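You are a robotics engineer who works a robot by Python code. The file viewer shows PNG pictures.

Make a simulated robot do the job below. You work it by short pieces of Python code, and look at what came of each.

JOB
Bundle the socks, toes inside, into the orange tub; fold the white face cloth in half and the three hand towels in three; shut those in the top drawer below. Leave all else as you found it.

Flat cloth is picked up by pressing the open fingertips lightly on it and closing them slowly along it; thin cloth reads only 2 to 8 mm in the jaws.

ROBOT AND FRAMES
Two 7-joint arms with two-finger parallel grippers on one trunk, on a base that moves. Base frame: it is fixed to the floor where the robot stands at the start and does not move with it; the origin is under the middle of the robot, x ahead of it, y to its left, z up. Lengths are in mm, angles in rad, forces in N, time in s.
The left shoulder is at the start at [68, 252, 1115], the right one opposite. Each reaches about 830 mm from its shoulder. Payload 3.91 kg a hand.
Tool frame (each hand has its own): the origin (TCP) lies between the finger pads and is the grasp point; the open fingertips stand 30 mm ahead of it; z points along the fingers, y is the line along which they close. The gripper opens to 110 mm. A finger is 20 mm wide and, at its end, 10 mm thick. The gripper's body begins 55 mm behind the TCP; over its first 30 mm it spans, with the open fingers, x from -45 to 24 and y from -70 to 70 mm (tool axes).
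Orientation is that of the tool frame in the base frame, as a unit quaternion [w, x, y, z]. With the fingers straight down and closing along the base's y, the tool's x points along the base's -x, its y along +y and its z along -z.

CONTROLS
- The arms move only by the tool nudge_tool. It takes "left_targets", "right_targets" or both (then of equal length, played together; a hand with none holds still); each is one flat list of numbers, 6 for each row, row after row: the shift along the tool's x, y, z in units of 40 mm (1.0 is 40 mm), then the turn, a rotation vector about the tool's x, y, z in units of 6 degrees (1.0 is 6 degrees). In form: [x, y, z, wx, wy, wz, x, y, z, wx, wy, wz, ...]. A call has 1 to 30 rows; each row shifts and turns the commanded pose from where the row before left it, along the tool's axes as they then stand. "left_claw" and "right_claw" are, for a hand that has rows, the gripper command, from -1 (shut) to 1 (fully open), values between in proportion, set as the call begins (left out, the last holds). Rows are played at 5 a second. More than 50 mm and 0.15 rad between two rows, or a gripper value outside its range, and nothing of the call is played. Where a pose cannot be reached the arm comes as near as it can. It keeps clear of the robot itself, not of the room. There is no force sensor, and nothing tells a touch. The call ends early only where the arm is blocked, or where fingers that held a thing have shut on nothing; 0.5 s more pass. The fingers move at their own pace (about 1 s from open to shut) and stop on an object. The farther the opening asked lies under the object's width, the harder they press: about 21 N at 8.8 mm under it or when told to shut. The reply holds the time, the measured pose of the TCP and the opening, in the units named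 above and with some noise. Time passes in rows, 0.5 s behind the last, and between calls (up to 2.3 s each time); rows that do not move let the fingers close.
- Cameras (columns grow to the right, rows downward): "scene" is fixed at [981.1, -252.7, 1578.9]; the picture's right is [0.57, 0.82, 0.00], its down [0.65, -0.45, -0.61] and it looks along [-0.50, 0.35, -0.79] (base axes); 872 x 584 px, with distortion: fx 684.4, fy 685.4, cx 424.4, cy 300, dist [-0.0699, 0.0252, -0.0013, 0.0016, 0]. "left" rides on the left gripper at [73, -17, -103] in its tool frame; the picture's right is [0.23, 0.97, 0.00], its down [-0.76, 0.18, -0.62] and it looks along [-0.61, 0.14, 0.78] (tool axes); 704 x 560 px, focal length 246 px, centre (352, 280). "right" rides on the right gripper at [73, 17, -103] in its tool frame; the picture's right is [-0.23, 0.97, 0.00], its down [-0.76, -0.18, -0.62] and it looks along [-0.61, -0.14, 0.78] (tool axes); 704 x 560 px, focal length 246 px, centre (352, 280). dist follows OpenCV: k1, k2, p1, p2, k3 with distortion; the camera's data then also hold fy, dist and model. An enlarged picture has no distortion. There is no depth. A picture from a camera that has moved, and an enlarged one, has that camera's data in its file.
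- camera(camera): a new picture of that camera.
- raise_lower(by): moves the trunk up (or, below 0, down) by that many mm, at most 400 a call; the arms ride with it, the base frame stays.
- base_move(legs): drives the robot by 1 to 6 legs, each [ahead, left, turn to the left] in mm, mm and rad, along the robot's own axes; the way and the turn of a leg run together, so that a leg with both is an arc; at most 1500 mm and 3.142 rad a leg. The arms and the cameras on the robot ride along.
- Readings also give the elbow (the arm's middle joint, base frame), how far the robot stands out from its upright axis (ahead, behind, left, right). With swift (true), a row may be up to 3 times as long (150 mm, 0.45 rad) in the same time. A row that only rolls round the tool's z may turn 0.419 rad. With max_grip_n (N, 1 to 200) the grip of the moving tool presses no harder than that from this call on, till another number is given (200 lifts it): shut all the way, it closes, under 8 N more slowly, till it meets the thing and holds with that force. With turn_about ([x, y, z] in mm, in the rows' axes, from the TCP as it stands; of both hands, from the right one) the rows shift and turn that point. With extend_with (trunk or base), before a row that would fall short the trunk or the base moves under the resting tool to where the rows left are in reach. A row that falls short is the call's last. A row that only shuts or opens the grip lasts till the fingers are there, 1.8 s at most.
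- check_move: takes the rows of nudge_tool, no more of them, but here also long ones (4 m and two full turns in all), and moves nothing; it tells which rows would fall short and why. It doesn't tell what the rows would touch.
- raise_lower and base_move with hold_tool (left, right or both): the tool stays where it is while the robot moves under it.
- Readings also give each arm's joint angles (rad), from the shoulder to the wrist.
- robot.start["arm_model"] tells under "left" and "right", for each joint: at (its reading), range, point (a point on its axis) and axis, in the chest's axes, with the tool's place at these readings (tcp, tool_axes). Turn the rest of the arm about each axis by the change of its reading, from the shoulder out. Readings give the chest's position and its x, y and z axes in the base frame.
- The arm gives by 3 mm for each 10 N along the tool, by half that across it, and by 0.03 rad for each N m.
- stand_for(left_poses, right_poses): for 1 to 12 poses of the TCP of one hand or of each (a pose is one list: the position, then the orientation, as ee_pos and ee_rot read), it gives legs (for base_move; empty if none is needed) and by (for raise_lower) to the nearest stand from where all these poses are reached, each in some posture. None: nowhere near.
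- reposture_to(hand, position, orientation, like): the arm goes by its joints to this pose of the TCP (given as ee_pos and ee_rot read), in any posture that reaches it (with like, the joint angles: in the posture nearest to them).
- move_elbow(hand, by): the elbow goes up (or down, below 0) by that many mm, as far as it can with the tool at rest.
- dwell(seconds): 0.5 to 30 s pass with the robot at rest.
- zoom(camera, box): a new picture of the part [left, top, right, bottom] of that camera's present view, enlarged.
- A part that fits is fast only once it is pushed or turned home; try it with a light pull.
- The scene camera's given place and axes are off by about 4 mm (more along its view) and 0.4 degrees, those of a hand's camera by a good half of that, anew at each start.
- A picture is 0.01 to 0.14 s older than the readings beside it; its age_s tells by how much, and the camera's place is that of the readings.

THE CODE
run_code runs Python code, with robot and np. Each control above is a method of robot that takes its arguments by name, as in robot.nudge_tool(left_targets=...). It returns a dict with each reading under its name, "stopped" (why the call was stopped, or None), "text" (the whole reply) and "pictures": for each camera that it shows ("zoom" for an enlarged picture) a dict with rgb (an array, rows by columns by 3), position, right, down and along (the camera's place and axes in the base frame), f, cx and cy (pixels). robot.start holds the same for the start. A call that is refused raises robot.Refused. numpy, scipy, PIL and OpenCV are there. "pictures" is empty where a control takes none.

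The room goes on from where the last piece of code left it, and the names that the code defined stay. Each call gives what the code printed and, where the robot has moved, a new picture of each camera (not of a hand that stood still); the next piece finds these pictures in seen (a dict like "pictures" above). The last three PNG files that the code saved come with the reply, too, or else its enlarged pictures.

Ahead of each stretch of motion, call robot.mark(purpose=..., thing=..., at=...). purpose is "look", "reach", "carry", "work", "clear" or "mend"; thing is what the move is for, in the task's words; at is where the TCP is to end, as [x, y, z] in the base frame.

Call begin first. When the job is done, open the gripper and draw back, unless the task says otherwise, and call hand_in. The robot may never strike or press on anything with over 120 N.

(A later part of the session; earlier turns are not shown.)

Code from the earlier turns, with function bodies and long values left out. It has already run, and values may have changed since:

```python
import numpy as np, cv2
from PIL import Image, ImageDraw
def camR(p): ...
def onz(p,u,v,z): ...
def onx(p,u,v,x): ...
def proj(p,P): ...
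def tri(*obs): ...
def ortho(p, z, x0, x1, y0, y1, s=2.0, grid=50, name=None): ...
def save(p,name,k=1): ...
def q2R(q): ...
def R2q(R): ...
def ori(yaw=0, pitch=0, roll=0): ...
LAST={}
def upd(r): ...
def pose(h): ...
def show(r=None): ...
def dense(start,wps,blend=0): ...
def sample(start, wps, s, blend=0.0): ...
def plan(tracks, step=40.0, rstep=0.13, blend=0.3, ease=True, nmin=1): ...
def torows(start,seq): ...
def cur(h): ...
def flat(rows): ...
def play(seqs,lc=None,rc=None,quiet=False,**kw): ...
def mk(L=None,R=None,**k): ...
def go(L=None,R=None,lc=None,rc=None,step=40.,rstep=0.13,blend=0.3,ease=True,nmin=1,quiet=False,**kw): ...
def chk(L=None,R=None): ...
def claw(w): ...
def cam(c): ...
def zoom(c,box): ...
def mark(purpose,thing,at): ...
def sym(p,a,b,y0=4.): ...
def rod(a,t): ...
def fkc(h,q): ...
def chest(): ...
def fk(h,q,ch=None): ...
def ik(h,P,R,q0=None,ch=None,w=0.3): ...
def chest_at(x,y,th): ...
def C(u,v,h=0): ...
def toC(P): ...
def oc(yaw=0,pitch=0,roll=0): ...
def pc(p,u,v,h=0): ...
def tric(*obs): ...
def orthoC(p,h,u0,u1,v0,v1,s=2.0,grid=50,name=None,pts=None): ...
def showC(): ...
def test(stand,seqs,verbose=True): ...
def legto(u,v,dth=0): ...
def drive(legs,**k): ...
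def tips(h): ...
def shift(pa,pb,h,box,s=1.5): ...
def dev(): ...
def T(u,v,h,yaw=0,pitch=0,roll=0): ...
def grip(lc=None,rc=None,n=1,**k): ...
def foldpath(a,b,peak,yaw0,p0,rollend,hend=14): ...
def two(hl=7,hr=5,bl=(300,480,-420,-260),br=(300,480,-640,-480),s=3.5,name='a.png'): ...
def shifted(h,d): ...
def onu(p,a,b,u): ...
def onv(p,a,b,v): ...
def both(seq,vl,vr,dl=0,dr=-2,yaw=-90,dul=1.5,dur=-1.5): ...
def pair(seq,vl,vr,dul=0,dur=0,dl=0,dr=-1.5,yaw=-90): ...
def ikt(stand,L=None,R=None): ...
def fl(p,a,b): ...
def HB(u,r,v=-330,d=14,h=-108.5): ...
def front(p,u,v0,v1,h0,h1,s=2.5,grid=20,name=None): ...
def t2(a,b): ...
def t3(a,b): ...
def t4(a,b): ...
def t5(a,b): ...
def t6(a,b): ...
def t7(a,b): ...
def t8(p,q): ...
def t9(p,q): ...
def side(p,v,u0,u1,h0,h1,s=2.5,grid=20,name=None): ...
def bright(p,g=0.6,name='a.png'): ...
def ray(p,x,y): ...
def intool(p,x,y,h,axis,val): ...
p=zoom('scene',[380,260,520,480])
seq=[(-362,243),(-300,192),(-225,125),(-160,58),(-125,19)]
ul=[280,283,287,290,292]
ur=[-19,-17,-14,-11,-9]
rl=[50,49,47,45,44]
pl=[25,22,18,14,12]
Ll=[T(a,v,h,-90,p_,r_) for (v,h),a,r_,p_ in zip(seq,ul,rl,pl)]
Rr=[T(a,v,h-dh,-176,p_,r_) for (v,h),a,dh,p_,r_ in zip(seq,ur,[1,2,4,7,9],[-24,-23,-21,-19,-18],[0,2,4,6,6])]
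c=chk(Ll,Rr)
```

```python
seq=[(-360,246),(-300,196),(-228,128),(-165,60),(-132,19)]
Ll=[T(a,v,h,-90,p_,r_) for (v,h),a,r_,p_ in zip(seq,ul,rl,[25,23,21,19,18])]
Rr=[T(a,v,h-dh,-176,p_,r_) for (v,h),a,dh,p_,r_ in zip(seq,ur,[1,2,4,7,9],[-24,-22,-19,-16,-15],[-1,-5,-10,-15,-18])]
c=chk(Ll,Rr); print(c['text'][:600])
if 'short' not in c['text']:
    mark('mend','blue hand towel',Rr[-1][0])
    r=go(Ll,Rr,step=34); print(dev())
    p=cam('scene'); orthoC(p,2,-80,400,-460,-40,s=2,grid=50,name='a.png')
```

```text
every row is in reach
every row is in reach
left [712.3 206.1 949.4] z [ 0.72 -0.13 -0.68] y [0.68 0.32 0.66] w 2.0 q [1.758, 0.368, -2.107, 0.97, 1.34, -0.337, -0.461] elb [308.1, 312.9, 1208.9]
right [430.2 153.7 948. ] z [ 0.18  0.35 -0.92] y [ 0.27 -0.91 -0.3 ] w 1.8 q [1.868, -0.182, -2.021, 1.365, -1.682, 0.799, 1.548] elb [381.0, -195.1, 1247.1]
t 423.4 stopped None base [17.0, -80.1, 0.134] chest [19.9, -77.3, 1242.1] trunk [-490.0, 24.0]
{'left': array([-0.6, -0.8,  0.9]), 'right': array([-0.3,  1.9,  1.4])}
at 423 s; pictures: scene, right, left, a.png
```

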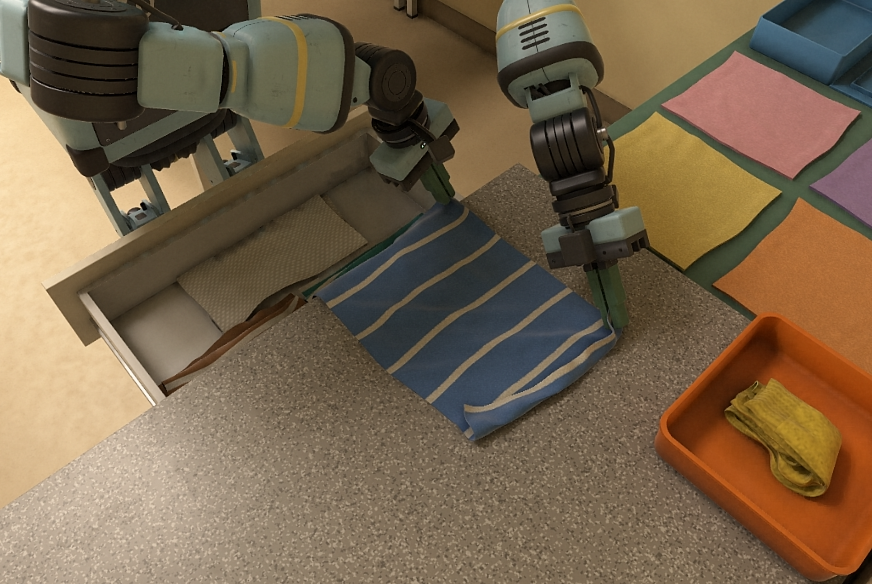

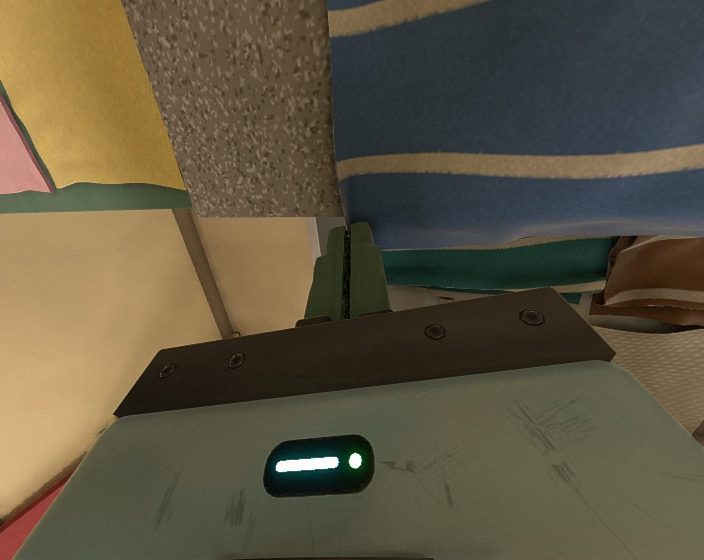

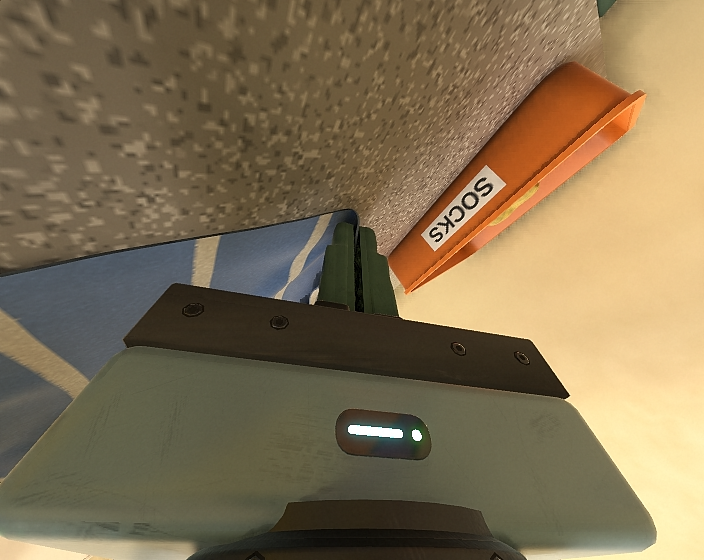

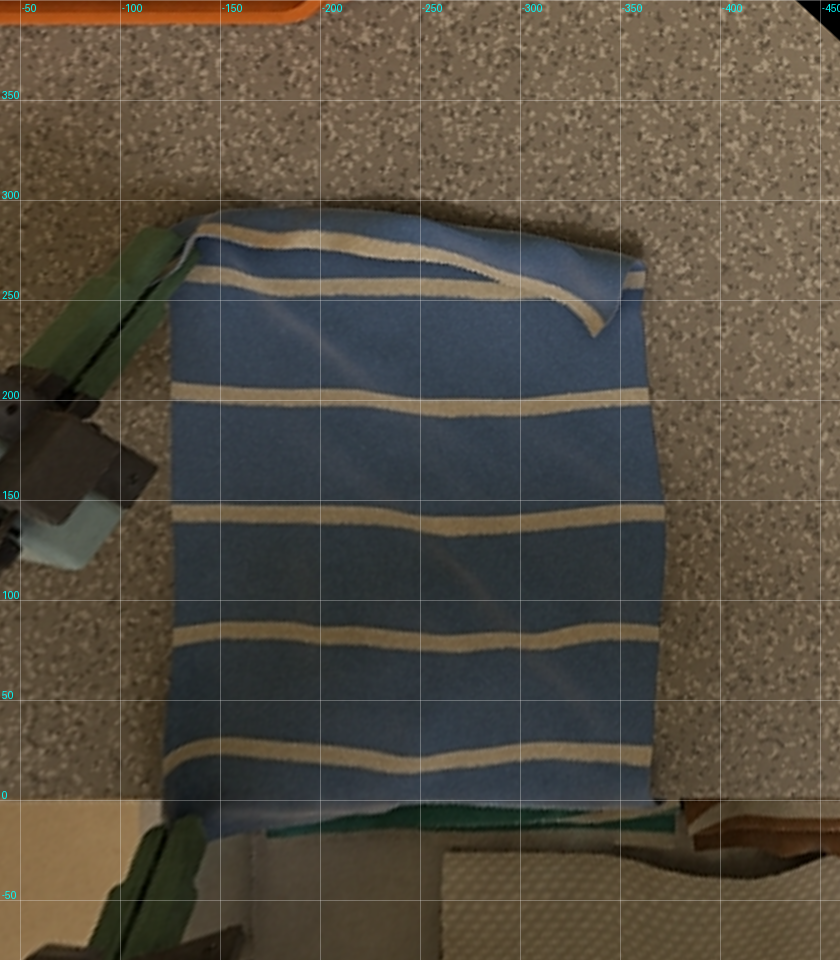

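```python
L1=[T(268,-127,46,-90,17,42),T(225,-125,70,-90,14,33)]
R1=[T(-14,-142,38,-174,-14,-17),T(0,-205,65,-152,-11,-12)]
L2=[T(150,-135,62,-90,8,14),T(85,-143,32,-90,5,0)]
R2=[T(50,-300,62,-115,-7,-4),T(85,-352,32,-90,-5,0)]
c=chk(L1+L2,R1+R2); print(c['text'][:600])
if 'short' not in c['text']:
    mark('clear','blue hand towel',R1[-1][0])
    grip(lc=claw(20),rc=claw(20))
    go(L1,R1,quiet=True)
    mark('reach','blue hand towel',R2[-1][0])
    go(L2,R2,lc=claw(70),rc=claw(70)); print(dev())
    two(2,2,(20,160,-200,-80),(20,160,-420,-300),s=4)
```

```text
every row is in reach
every row is in reach
grip 18.7 19.8 None 424.4
left [529.8 165.4 971.5] z [ 0.01 -0.09 -1.  ] y [0.99 0.14 0.  ] w 69.7 q [1.962, 0.48, -2.084, 1.405, 1.871, -1.103, -0.756] elb [290.0, 346.0, 1274.0]
right [559.  -43.8 971. ] z [-0.01  0.09 -1.  ] y [0.99 0.13 0.  ] w 70.2 q [1.827, 0.201, -1.876, 1.218, -1.384, 1.222, -0.59] elb [407.1, -317.1, 1238.2]
t 428.3 stopped None base [17.0, -80.0, 0.134] chest [19.6, -76.9, 1242.1] trunk [-490.0, 24.0]
{'left': array([-0.8, -1.4,  0.6]), 'right': array([-0.1,  1.6,  0.1])}
at 428 s; pictures: scene, right, left, a.png
```

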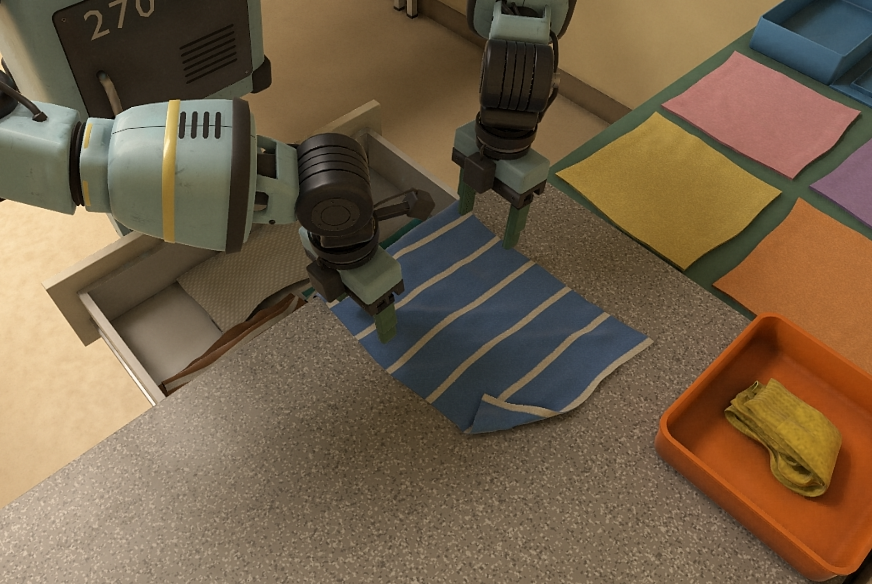

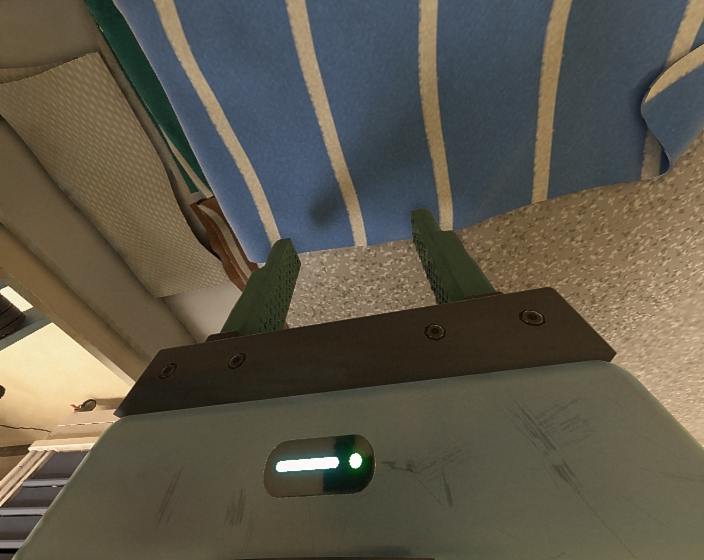

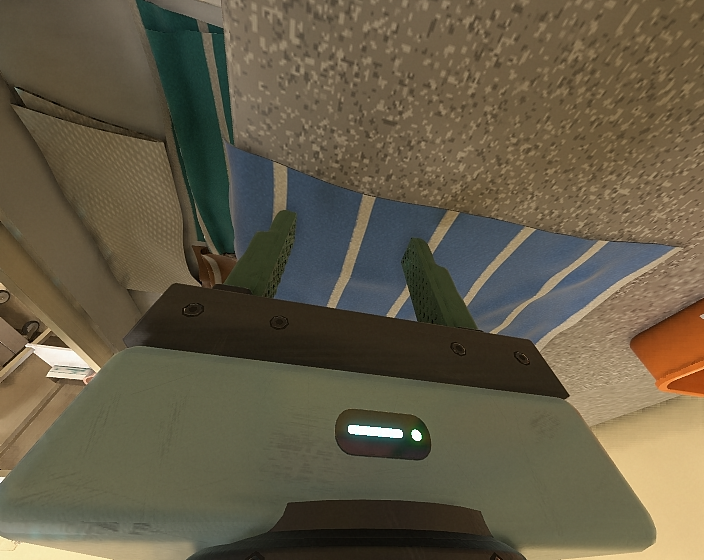

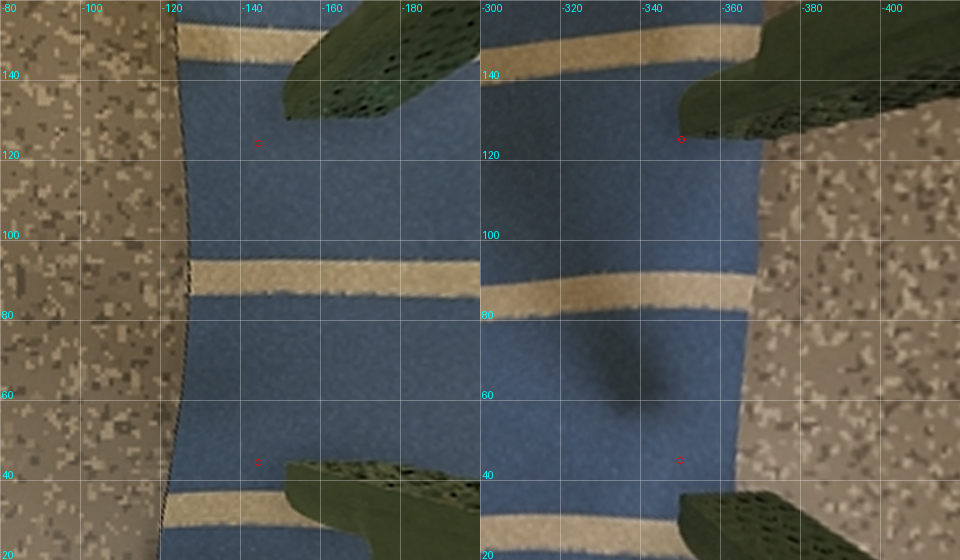

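```python
Lp=T(93,-140,4.5,-90,5,0); Rp=T(90,-352,2.5,-90,-5,0)
mark('reach','blue hand towel',Rp[0])
go([T(93,-140,14,-90,5,0),Lp],[T(90,-352,12,-90,-5,0),Rp],step=15,quiet=True); print(dev())
two(2,2,(20,160,-200,-80),(20,160,-420,-300),s=4)
```

```text
{'left': array([-0.8, -2.3,  2.7]), 'right': array([0.1, 2. , 3.1])}
at 429 s; pictures: scene, right, left, a.png
```

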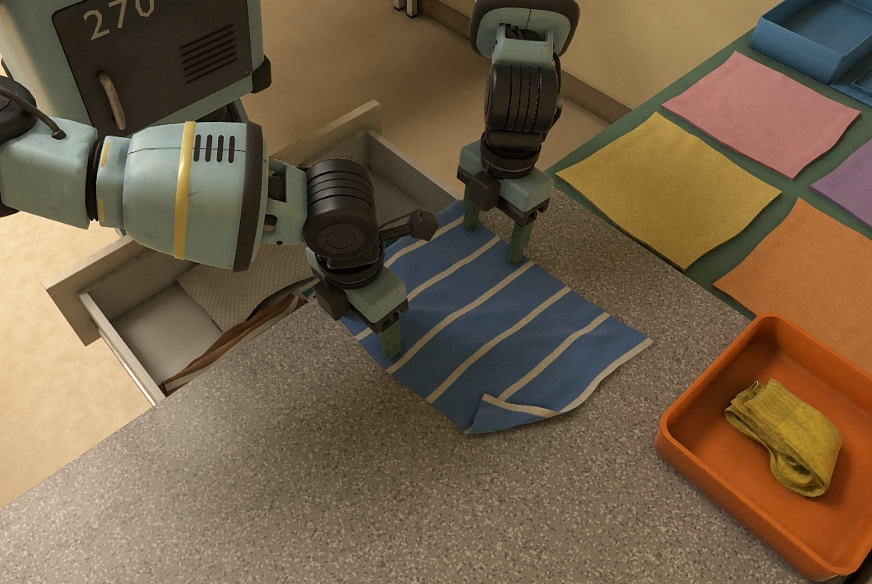

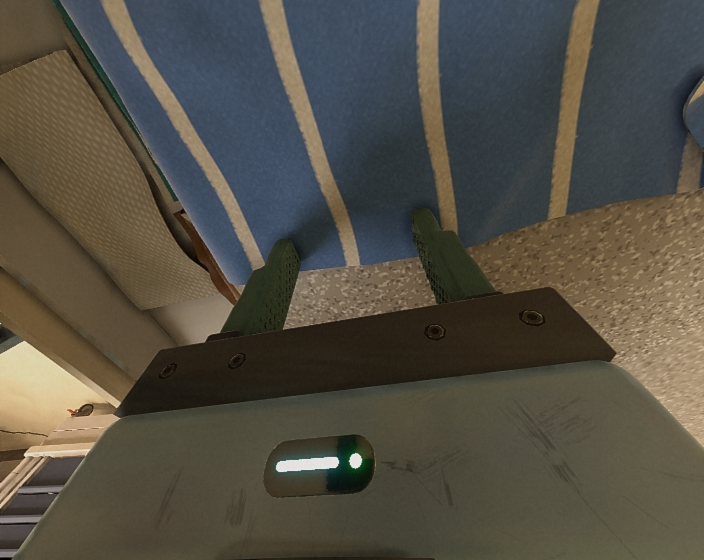

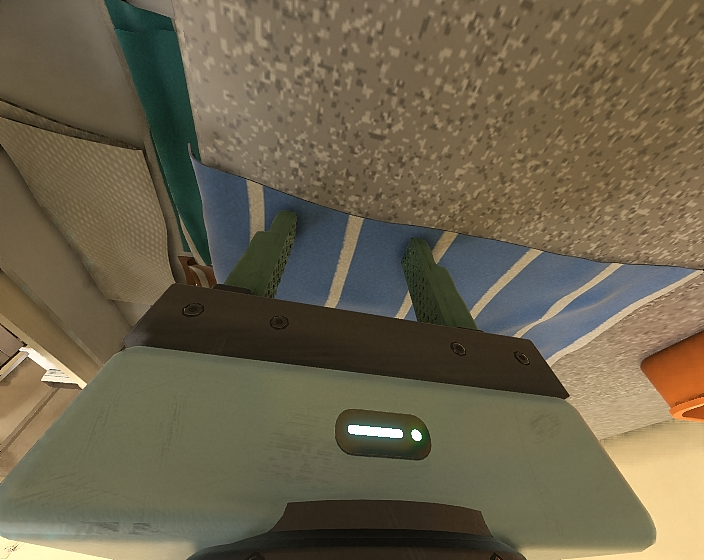

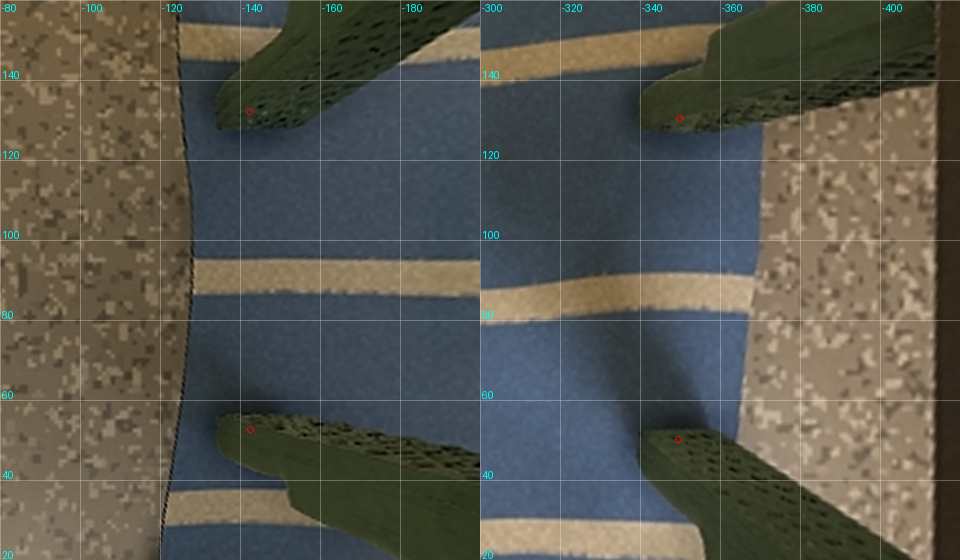

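```python
mark('work','blue hand towel',Rp[0])
go([cur('left')],[cur('right')],lc=-1,rc=-1,max_grip_n=7.9,nmin=8,ease=False,quiet=True); print(dev(),LAST['left_gripper_width'],LAST['right_gripper_width'])
a=zoom('left',[270,150,430,290]); b=zoom('right',[270,150,430,290])
im=np.hstack([a['rgb'],b['rgb']]); Image.fromarray((255*(im/255.)**0.65).astype('u1')).save('a.png')
```

```text
{'left': array([-0.3, -2. ,  2.6]), 'right': array([-0.2,  2.4,  3.1])} 9.9 10.1
at 436 s; pictures: scene, right, left, a.png
```

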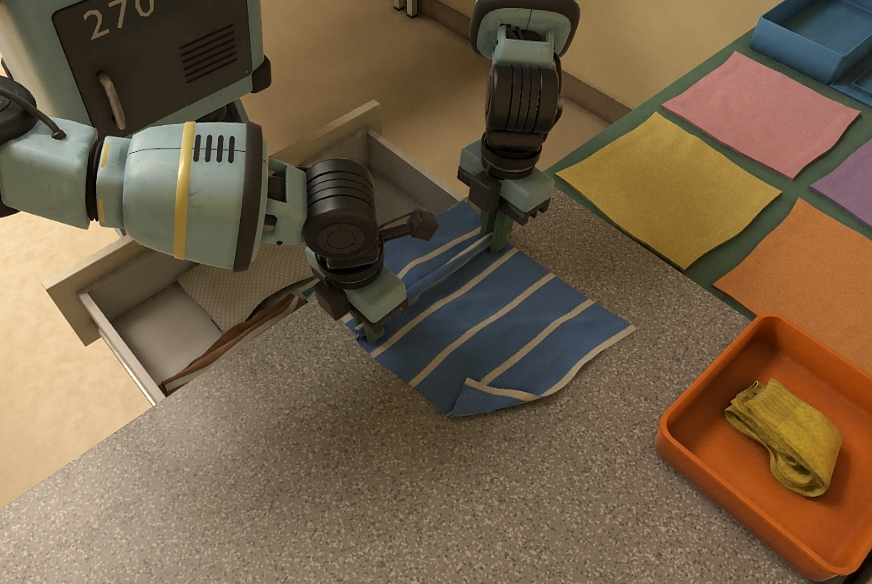

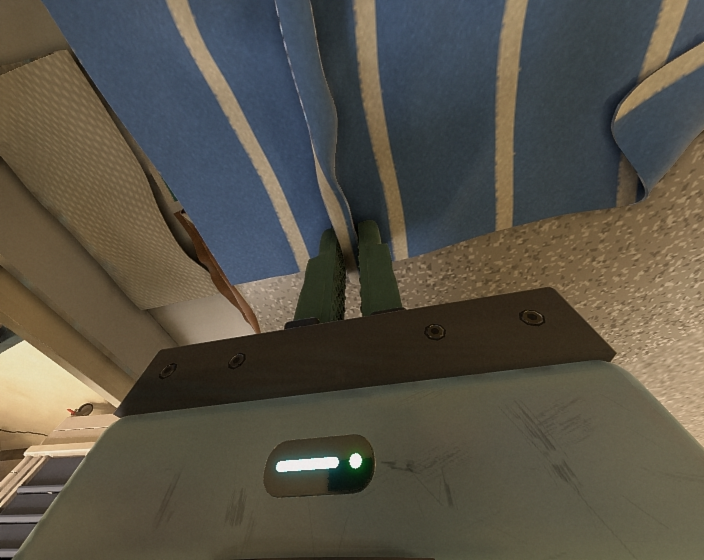

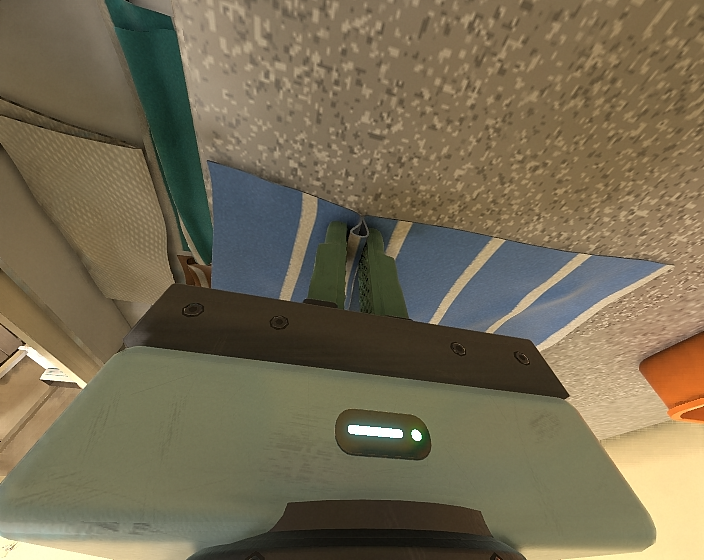

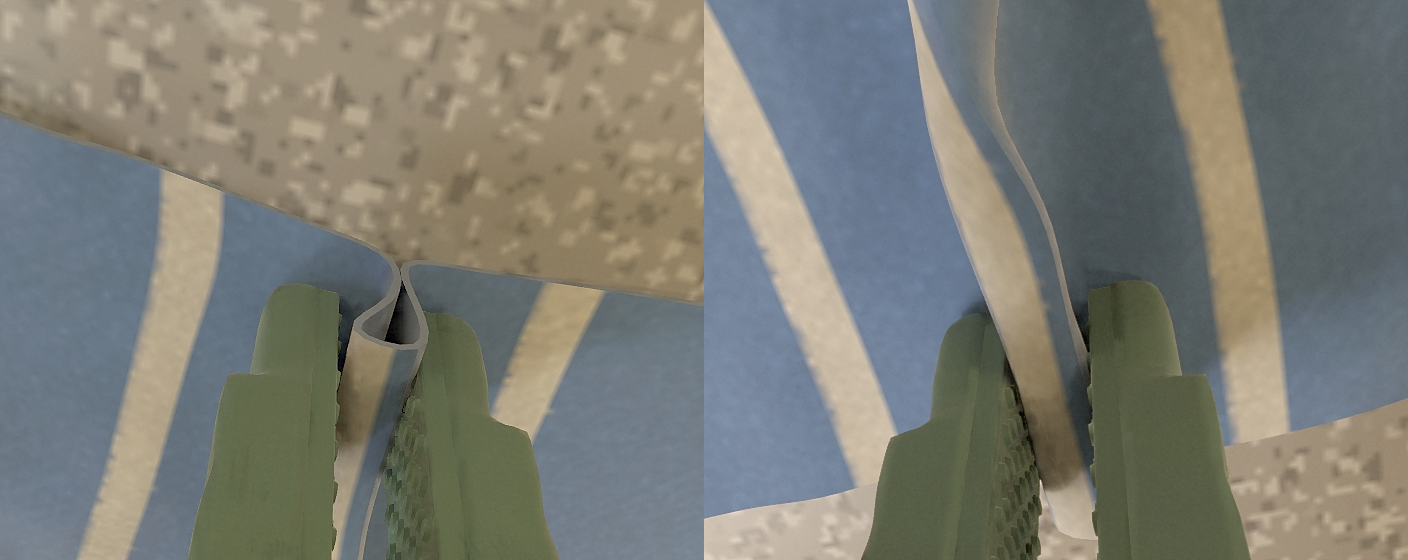

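```python
seq=[(88,40,0),(55,140,0),(-20,205,-3),(-95,190,-7),(-135,135,-8)]
vl=[-140,-135,-122,-108,-100]; vr=[v-211 for v in vl]
Ll,Rr=pair(seq,vl,vr,dul=1.5,dur=-1.5,dl=0,dr=-1.5)
c=chk(Ll,Rr); print(c['text'][:500])
if 'short' not in c['text']:
    mark('carry','blue hand towel',Rr[-1][0])
    grip(lc=-1,rc=-1,max_grip_n=20)
    if max(LAST['left_gripper_width'],LAST['right_gripper_width'])<7:
        go(Ll,Rr,step=38); print(dev())
        p=cam('scene'); front(p,-133,-380,-40,-160,170,s=2.5,name='a.png')
```

```text
every row is in reach
every row is in reach
grip 8.8 8.8 None 436.6
at 437 s; pictures: scene
```

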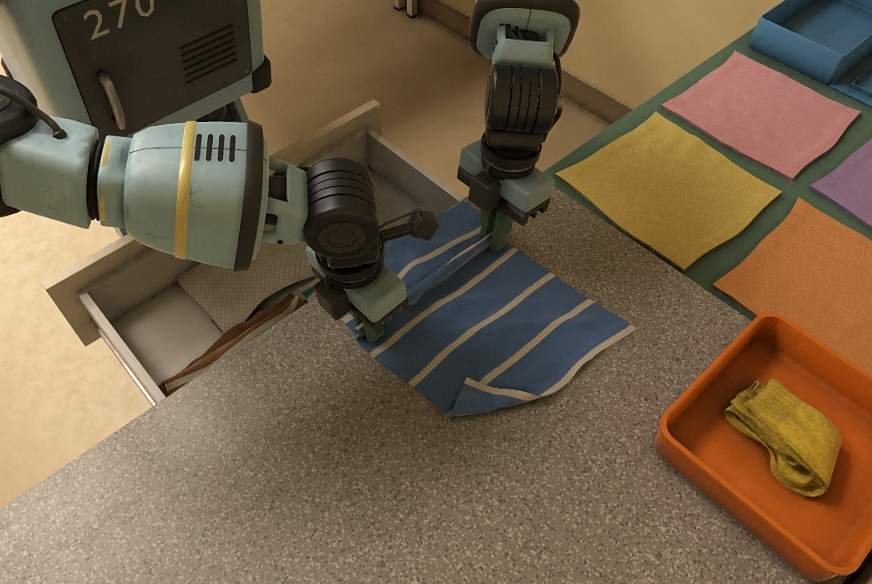

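```python
r=upd(robot.camera(camera='left')); print(LAST['left_gripper_width'],LAST['right_gripper_width'],LAST['t'],dev())
a=zoom('left',[270,150,430,290]); b=zoom('right',[270,150,430,290])
im=np.hstack([a['rgb'],b['rgb']]); Image.fromarray((255*(im/255.)**0.65).astype('u1')).save('a.png')
```

```text
8.8 8.8 436.6 {'left': array([-0.3, -2.1,  2.6]), 'right': array([-0.3,  2.6,  3. ])}
at 437 s; pictures: a.png
```

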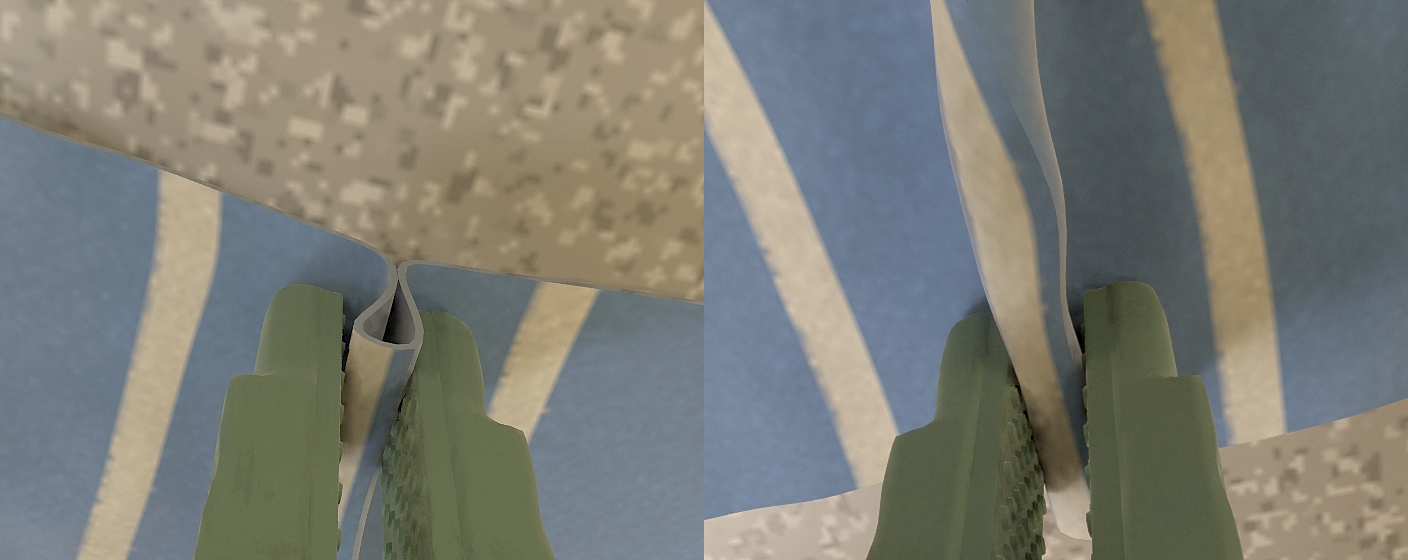

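```python
mark('carry','blue hand towel',Rr[-1][0])
go(Ll[:1],Rr[:1],step=20,quiet=True); print(LAST['left_gripper_width'],LAST['right_gripper_width'],dev())
a=zoom('left',[250,130,450,300]); b=zoom('right',[250,130,450,300])
im=np.hstack([a['rgb'],b['rgb']]); Image.fromarray((255*(im/255.)**0.65).astype('u1')).save('a.png')
```

```text
8.8 8.8 {'left': array([-0.8, -1.9,  0.9]), 'right': array([-0.1,  1.1,  0.9])}
at 438 s; pictures: scene, right, left, a.png
```

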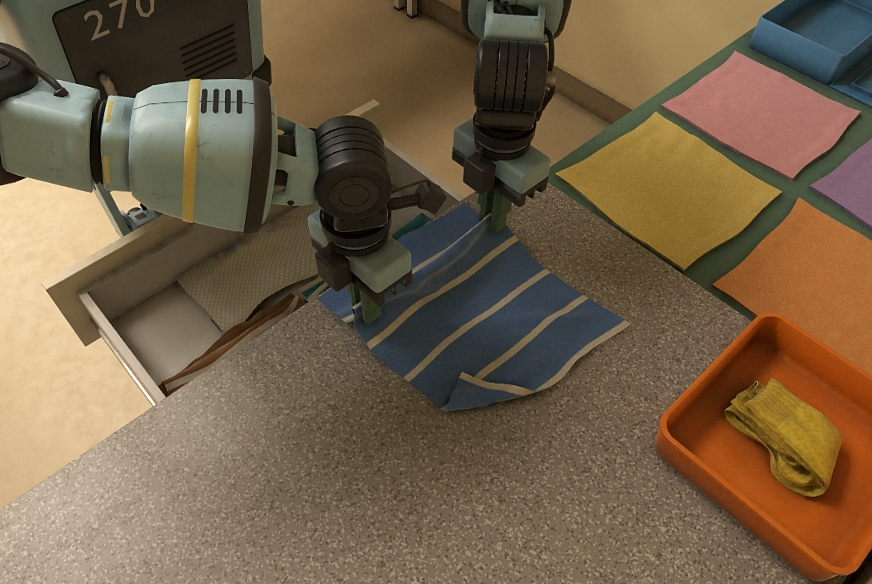

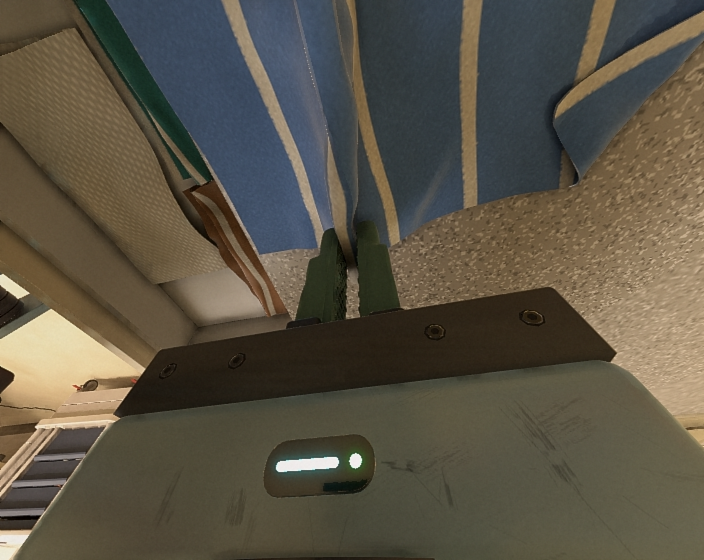

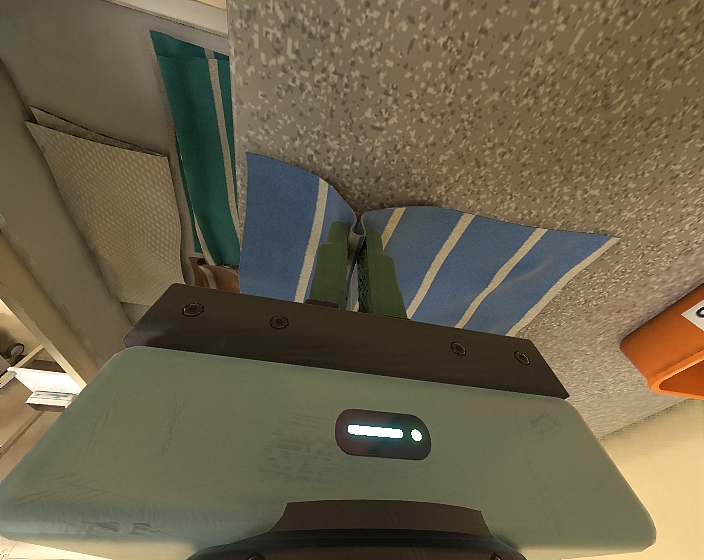

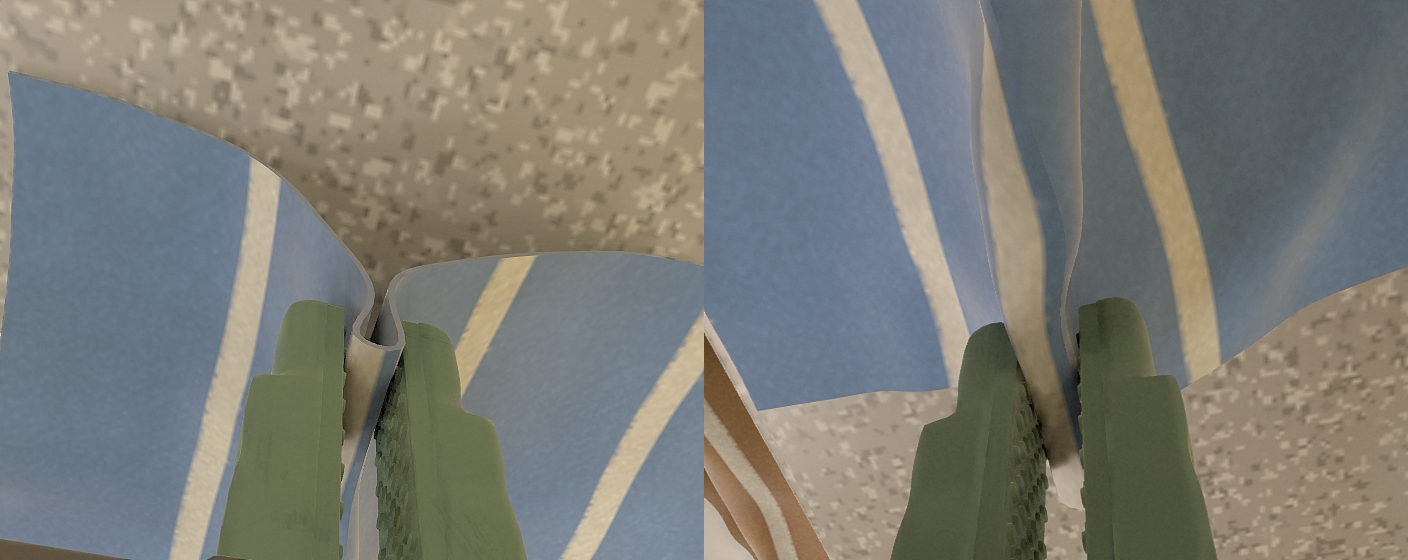

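```python
go(Ll[1:],Rr[1:],step=36); print(dev())
p=cam('scene'); front(p,-133,-380,-40,-160,170,s=2.5,name='a.png')
```

```text
left [ 311.9  175.1 1074.5] z [-0.13 -0.02 -0.99] y [ 0.98  0.14 -0.13] w 8.8 q [2.37, 0.836, -2.143, 2.244, 1.929, -1.286, -0.342] elb [184.8, 432.0, 1354.0]
right [ 337.5  -30.1 1072.6] z [-0.14 -0.01 -0.99] y [ 0.98  0.13 -0.14] w 8.8 q [2.105, 0.223, -1.806, 1.925, -1.197, 1.307, 0.028] elb [393.9, -326.0, 1331.0]
t 440.4 stopped None base [17.0, -80.1, 0.134] chest [20.0, -77.0, 1241.7] trunk [-490.0, 24.0]
{'left': array([-1.1, -2.7,  0.8]), 'right': array([-0.4,  1.5,  0.4])}
at 440 s; pictures: scene, right, left, a.png
```

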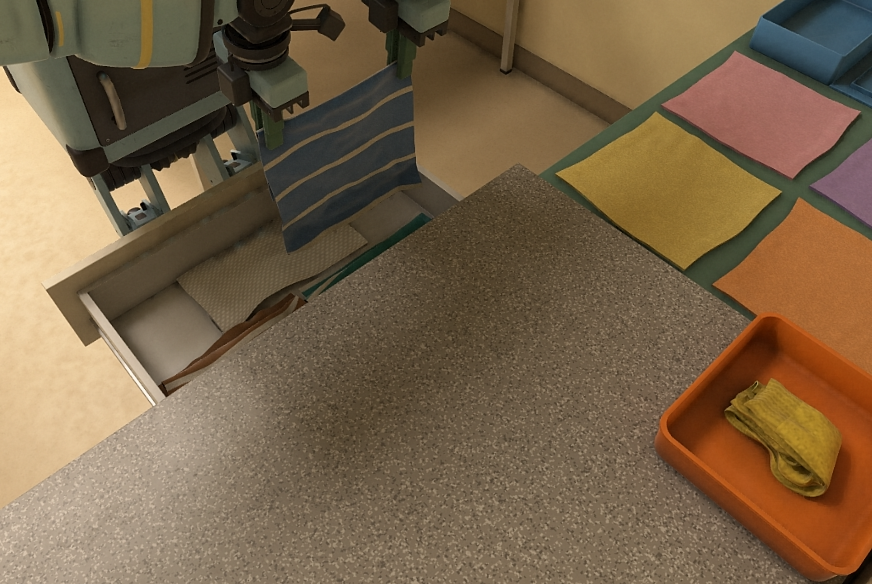

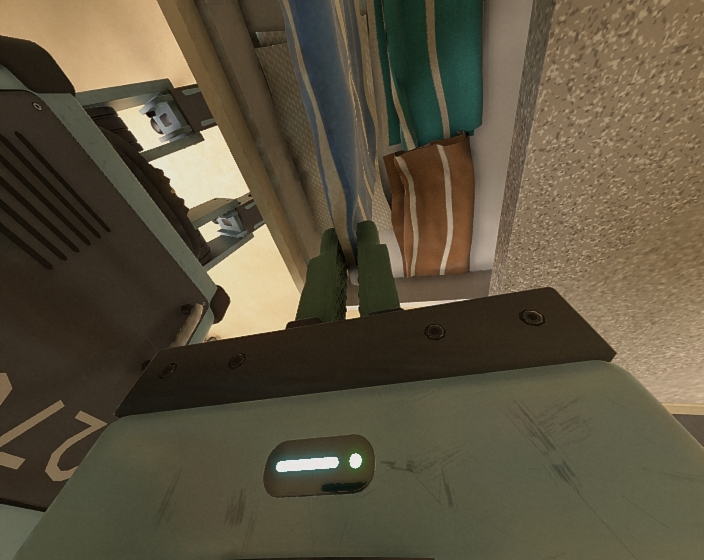

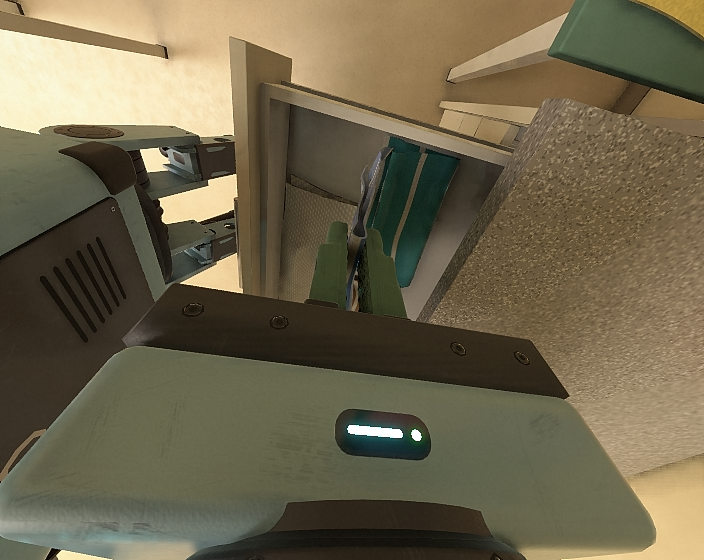

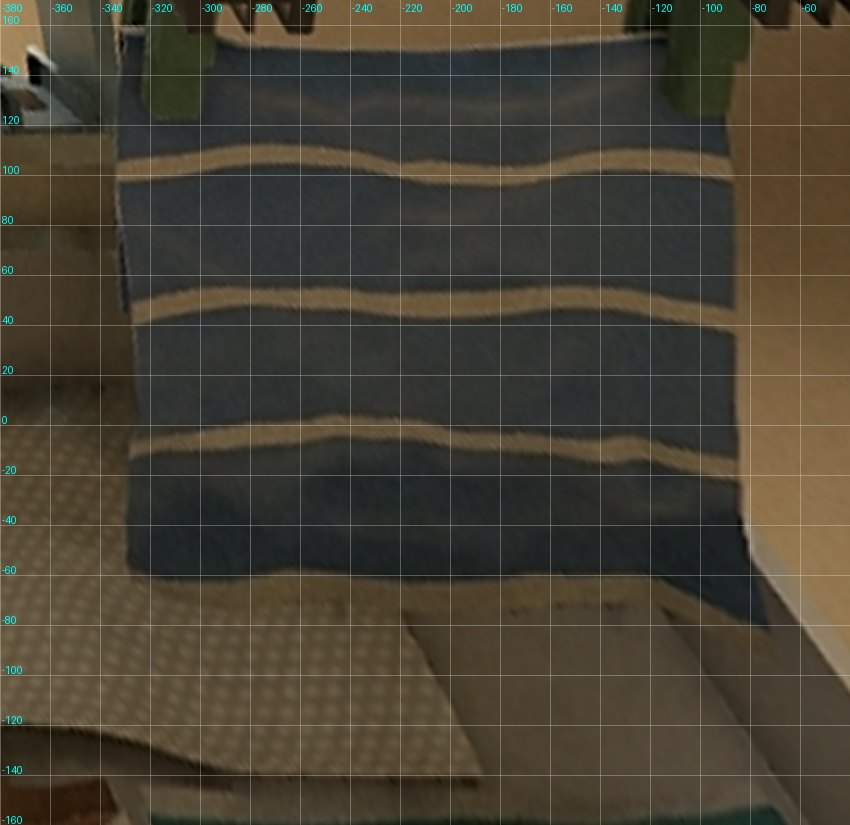

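```python
pl=zoom('left',[300,100,520,320]); pr=zoom('right',[330,0,560,200])
a=orthoC(pl,-144,-180,60,-360,-40,s=2.5,grid=20); b=orthoC(pr,-144,-180,60,-440,-120,s=2.5,grid=20)
im=Image.new('RGB',(a.width+b.width,a.height)); im.paste(a,(0,0)); im.paste(b,(a.width,0)); im=Image.fromarray((255*(np.array(im)/255.)**0.7).astype('u1')); im.save('a.png')
bright(pl,0.65,'l.png'); bright(pr,0.65,'r.png')
```

```text
at 443 s; pictures: a.png, l.png, r.png
```

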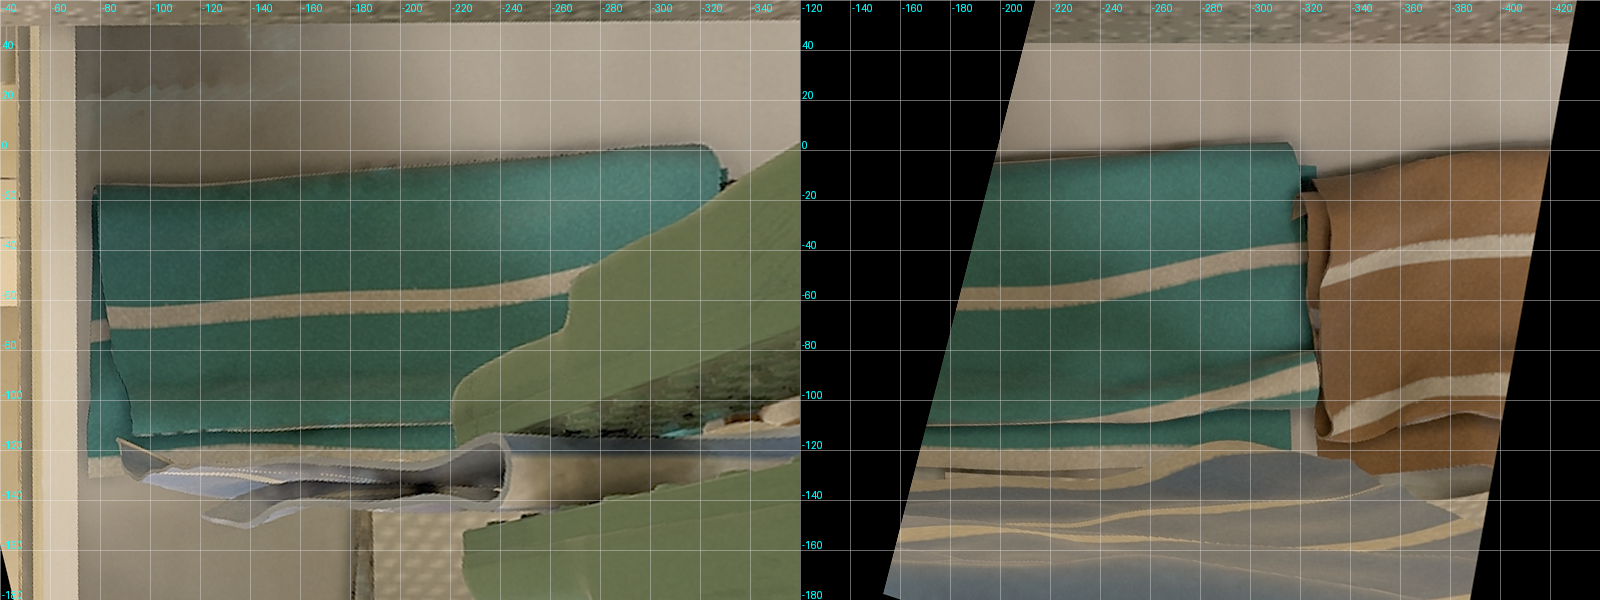

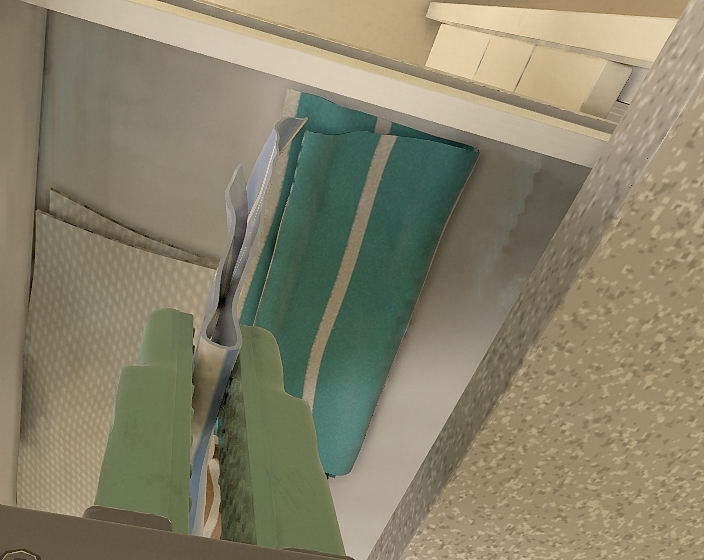

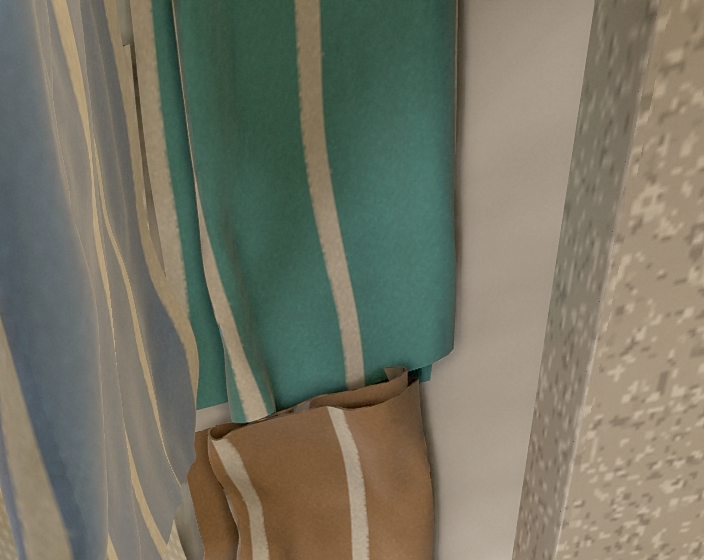

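```python
def sim2(path,rel=None,Lg=13.,mu=0.6,lip=18,dt=1.6e-4,snap=8,L=354.,sr=116.,ds=6.,gap=22):
    # path: list of (t,u,h,roll); rel: release time
    N=int(round(L/ds))+1; s=np.linspace(0,L,N); ds=s[1]; g=9810.
    P=np.array(path,float)
    def tool(t):
        u,h,r=[np.interp(t,P[:,0],P[:,i]) for i in(1,2,3)]; r=np.radians(r)
        return np.array([u,h]),np.array([np.sin(r),-np.cos(r)]),np.array([np.cos(r),np.sin(r)])
    d=s-sr; a=np.abs(d); ly=np.sign(d)*np.minimum(a,3.5); lz=np.maximum(a,3.5)-26
    held=a<=26.5
    p,z,y=tool(0); X=p+lz[:,None]*z+ly[:,None]*y
    fr=~held; X[fr]=p+ly[fr,None]*y+(lz[fr,None])*np.array([0,-1.]); V=np.zeros_like(X)
    gu=np.array([-300,-282,-135,-128,-118,-108,-98,-85,-40,-15,-5,3,100.]); gh=-154+np.array([3,3,3,2,lip*0.7,lip,lip*0.7,8,8,11,10,0,0.])+1
    ks=g*200/0.003/ds**2; kb=g*Lg**3/ds**4; kc=g/0.004
    I,J=np.meshgrid(np.arange(N),np.arange(N-1),indexing='ij'); ok=np.abs(I-J-0.5)>2
    out=[]; n=int(P[-1,0]/dt); ii=jj=None
    for k in range(n+1):
        t=k*dt; p,z,y=tool(t)
        E=X[1:]-X[:-1]; l=np.hypot(E[:,0],E[:,1]); e=E/l[:,None]; F=np.zeros_like(X); F[:,1]=-g
        f=(ks*(l-ds)+300*((V[1:]-V[:-1])*e).sum(1))[:,None]*e; F[:-1]+=f; F[1:]-=f
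        nn=np.stack([-e[:,1],e[:,0]],1); th=np.arctan2(e[:-1,0]*e[1:,1]-e[:-1,1]*e[1:,0],(e[:-1]*e[1:]).sum(1))
        om=((V[1:]-V[:-1])*nn).sum(1)/ds
        M=(kb*ds*(th+0.004*(om[1:]-om[:-1])))[:,None]; F[:-2]-=M*nn[:-1]; F[1:-1]+=M*(nn[:-1]+nn[1:]); F[2:]-=M*nn[1:]
        F-=3*V
        def cont(pen,nrm,vr):
            vn=(vr*nrm).sum(1); fn=np.maximum(0,kc*pen-600*vn)*(pen>0); vt=vr-vn[:,None]*nrm; sp=np.hypot(vt[:,0],vt[:,1])+1e-9
            return fn[:,None]*nrm-(np.minimum(mu*fn,sp*0.35/dt)/sp)[:,None]*vt
        hg=np.interp(X[:,0],gu,gh); sl=(np.interp(X[:,0]+1,gu,gh)-np.interp(X[:,0]-1,gu,gh))/2; q=np.sqrt(1+sl**2)
        F+=cont((hg-X[:,1])/q,np.stack([-sl/q,1/q],1),V)
        if k%25==0:
            mid=(X[1:]+X[:-1])/2; D=np.hypot(X[:,None,0]-mid[None,:,0],X[:,None,1]-mid[None,:,1]); ii,jj=np.nonzero((D<8)&ok)
        if len(ii):
            w=np.clip(((X[ii]-X[jj])*e[jj]).sum(1)/l[jj],0,1)[:,None]; dd=X[ii]-(X[jj]*(1-w)+X[jj+1]*w); dn=np.hypot(dd[:,0],dd[:,1])+1e-9
            m=dn<2.2
            if m.any():
                i2,j2,w2=ii[m],jj[m],w[m]; f=0.3*cont(2.2-dn[m],dd[m]/dn[m,None],V[i2]-(V[j2]*(1-w2)+V[j2+1]*w2))
                np.add.at(F,i2,f); np.add.at(F,j2,-f*(1-w2)); np.add.at(F,j2+1,-f*w2)
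        free=rel is not None and t>rel
        if free:
            w_=min(gap,9+(t-rel)*80)/2; p2,_,_=tool(t+0.01); vt_=(p2-p)/0.01
            for sg in(-1,1):
                c0=p+sg*(w_+5)*y-5*z; r_=X-c0; tz=np.clip(r_@z,-80,0); dd=r_-tz[:,None]*z; dn=np.hypot(dd[:,0],dd[:,1])+1e-9
                F+=cont(np.minimum(5.5-dn,0.3),dd/dn[:,None],V-vt_)
        V+=F*dt
        if not free: V[held]=((p+lz[held,None]*z+ly[held,None]*y)-X[held])/dt
        X=X+V*dt
        if k%(n//snap)==0 or k==n: out.append((X.copy(),p,z,y))
    return out,gu,gh
def drawsim(res,name='a.png',k=2.6):
    im=Image.new('RGB',(int(230*k)*len(res),int(300*k)),'white'); d=ImageDraw.Draw(im)
    for i,(out,gu,gh) in enumerate(res):
        f=lambda u,h:((u+190)*k+i*230*k,(130-h)*k)
        d.line([f(max(-190,min(39,u)),h-1) for u,h in zip(gu,gh)],fill='teal',width=2); d.rectangle([f(0,0),f(39,-38)],fill='gray')
        for u in range(-180,40,20): d.line([f(u,-156),f(u,-160)],fill='black'); d.text(f(u-4,-161),str(u),fill='black')
        for j,(X,p,z,y) in enumerate(out):
            last=j==len(out)-1; d.line([f(*x) for x in X],fill='blue' if last else (200,170+5*(j%2)*8,170),width=2 if last else 1)
    im.save(name)
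def timed(seq,v=130.,t0=0):
    o=[(t0,)+tuple(seq[0])]
    for a,b in zip(seq,seq[1:]): o.append((o[-1][0]+max(np.hypot(b[0]-a[0],b[1]-a[1])/v,abs(b[2]-a[2])/35.),)+tuple(b))
    return o
import time; t0=time.time()
seq=[(-135,135,-8),(-135,95,-8),(-122,72,-4),(-85,42,4),(-45,10,12),(-18,-22,20),(-9,-50,27),(-32,-75,33),(-65,-103,41),(-96,-124,47)]
pa=timed(seq); T1=pa[-1][0]; pa+=[(T1+0.6,-96,-124,47),(T1+1.0,-130,-92,47),(T1+1.5,-140,-60,47)]
r1=sim2(pa,rel=T1+0.2,snap=12); print(time.time()-t0); drawsim([r1]); X=r1[0][-1][0]; print(X[0],X[-1],X[:,0].min(),X[:,0].max(),X[:,1].max())
```

```text
4.2207183837890625
[ -16.15709382 -139.05728756] [-130.57429504 -150.63628992] -130.57429504016957 -12.008798288760019 -123.43726832705835
at 443 s; pictures: a.png
```

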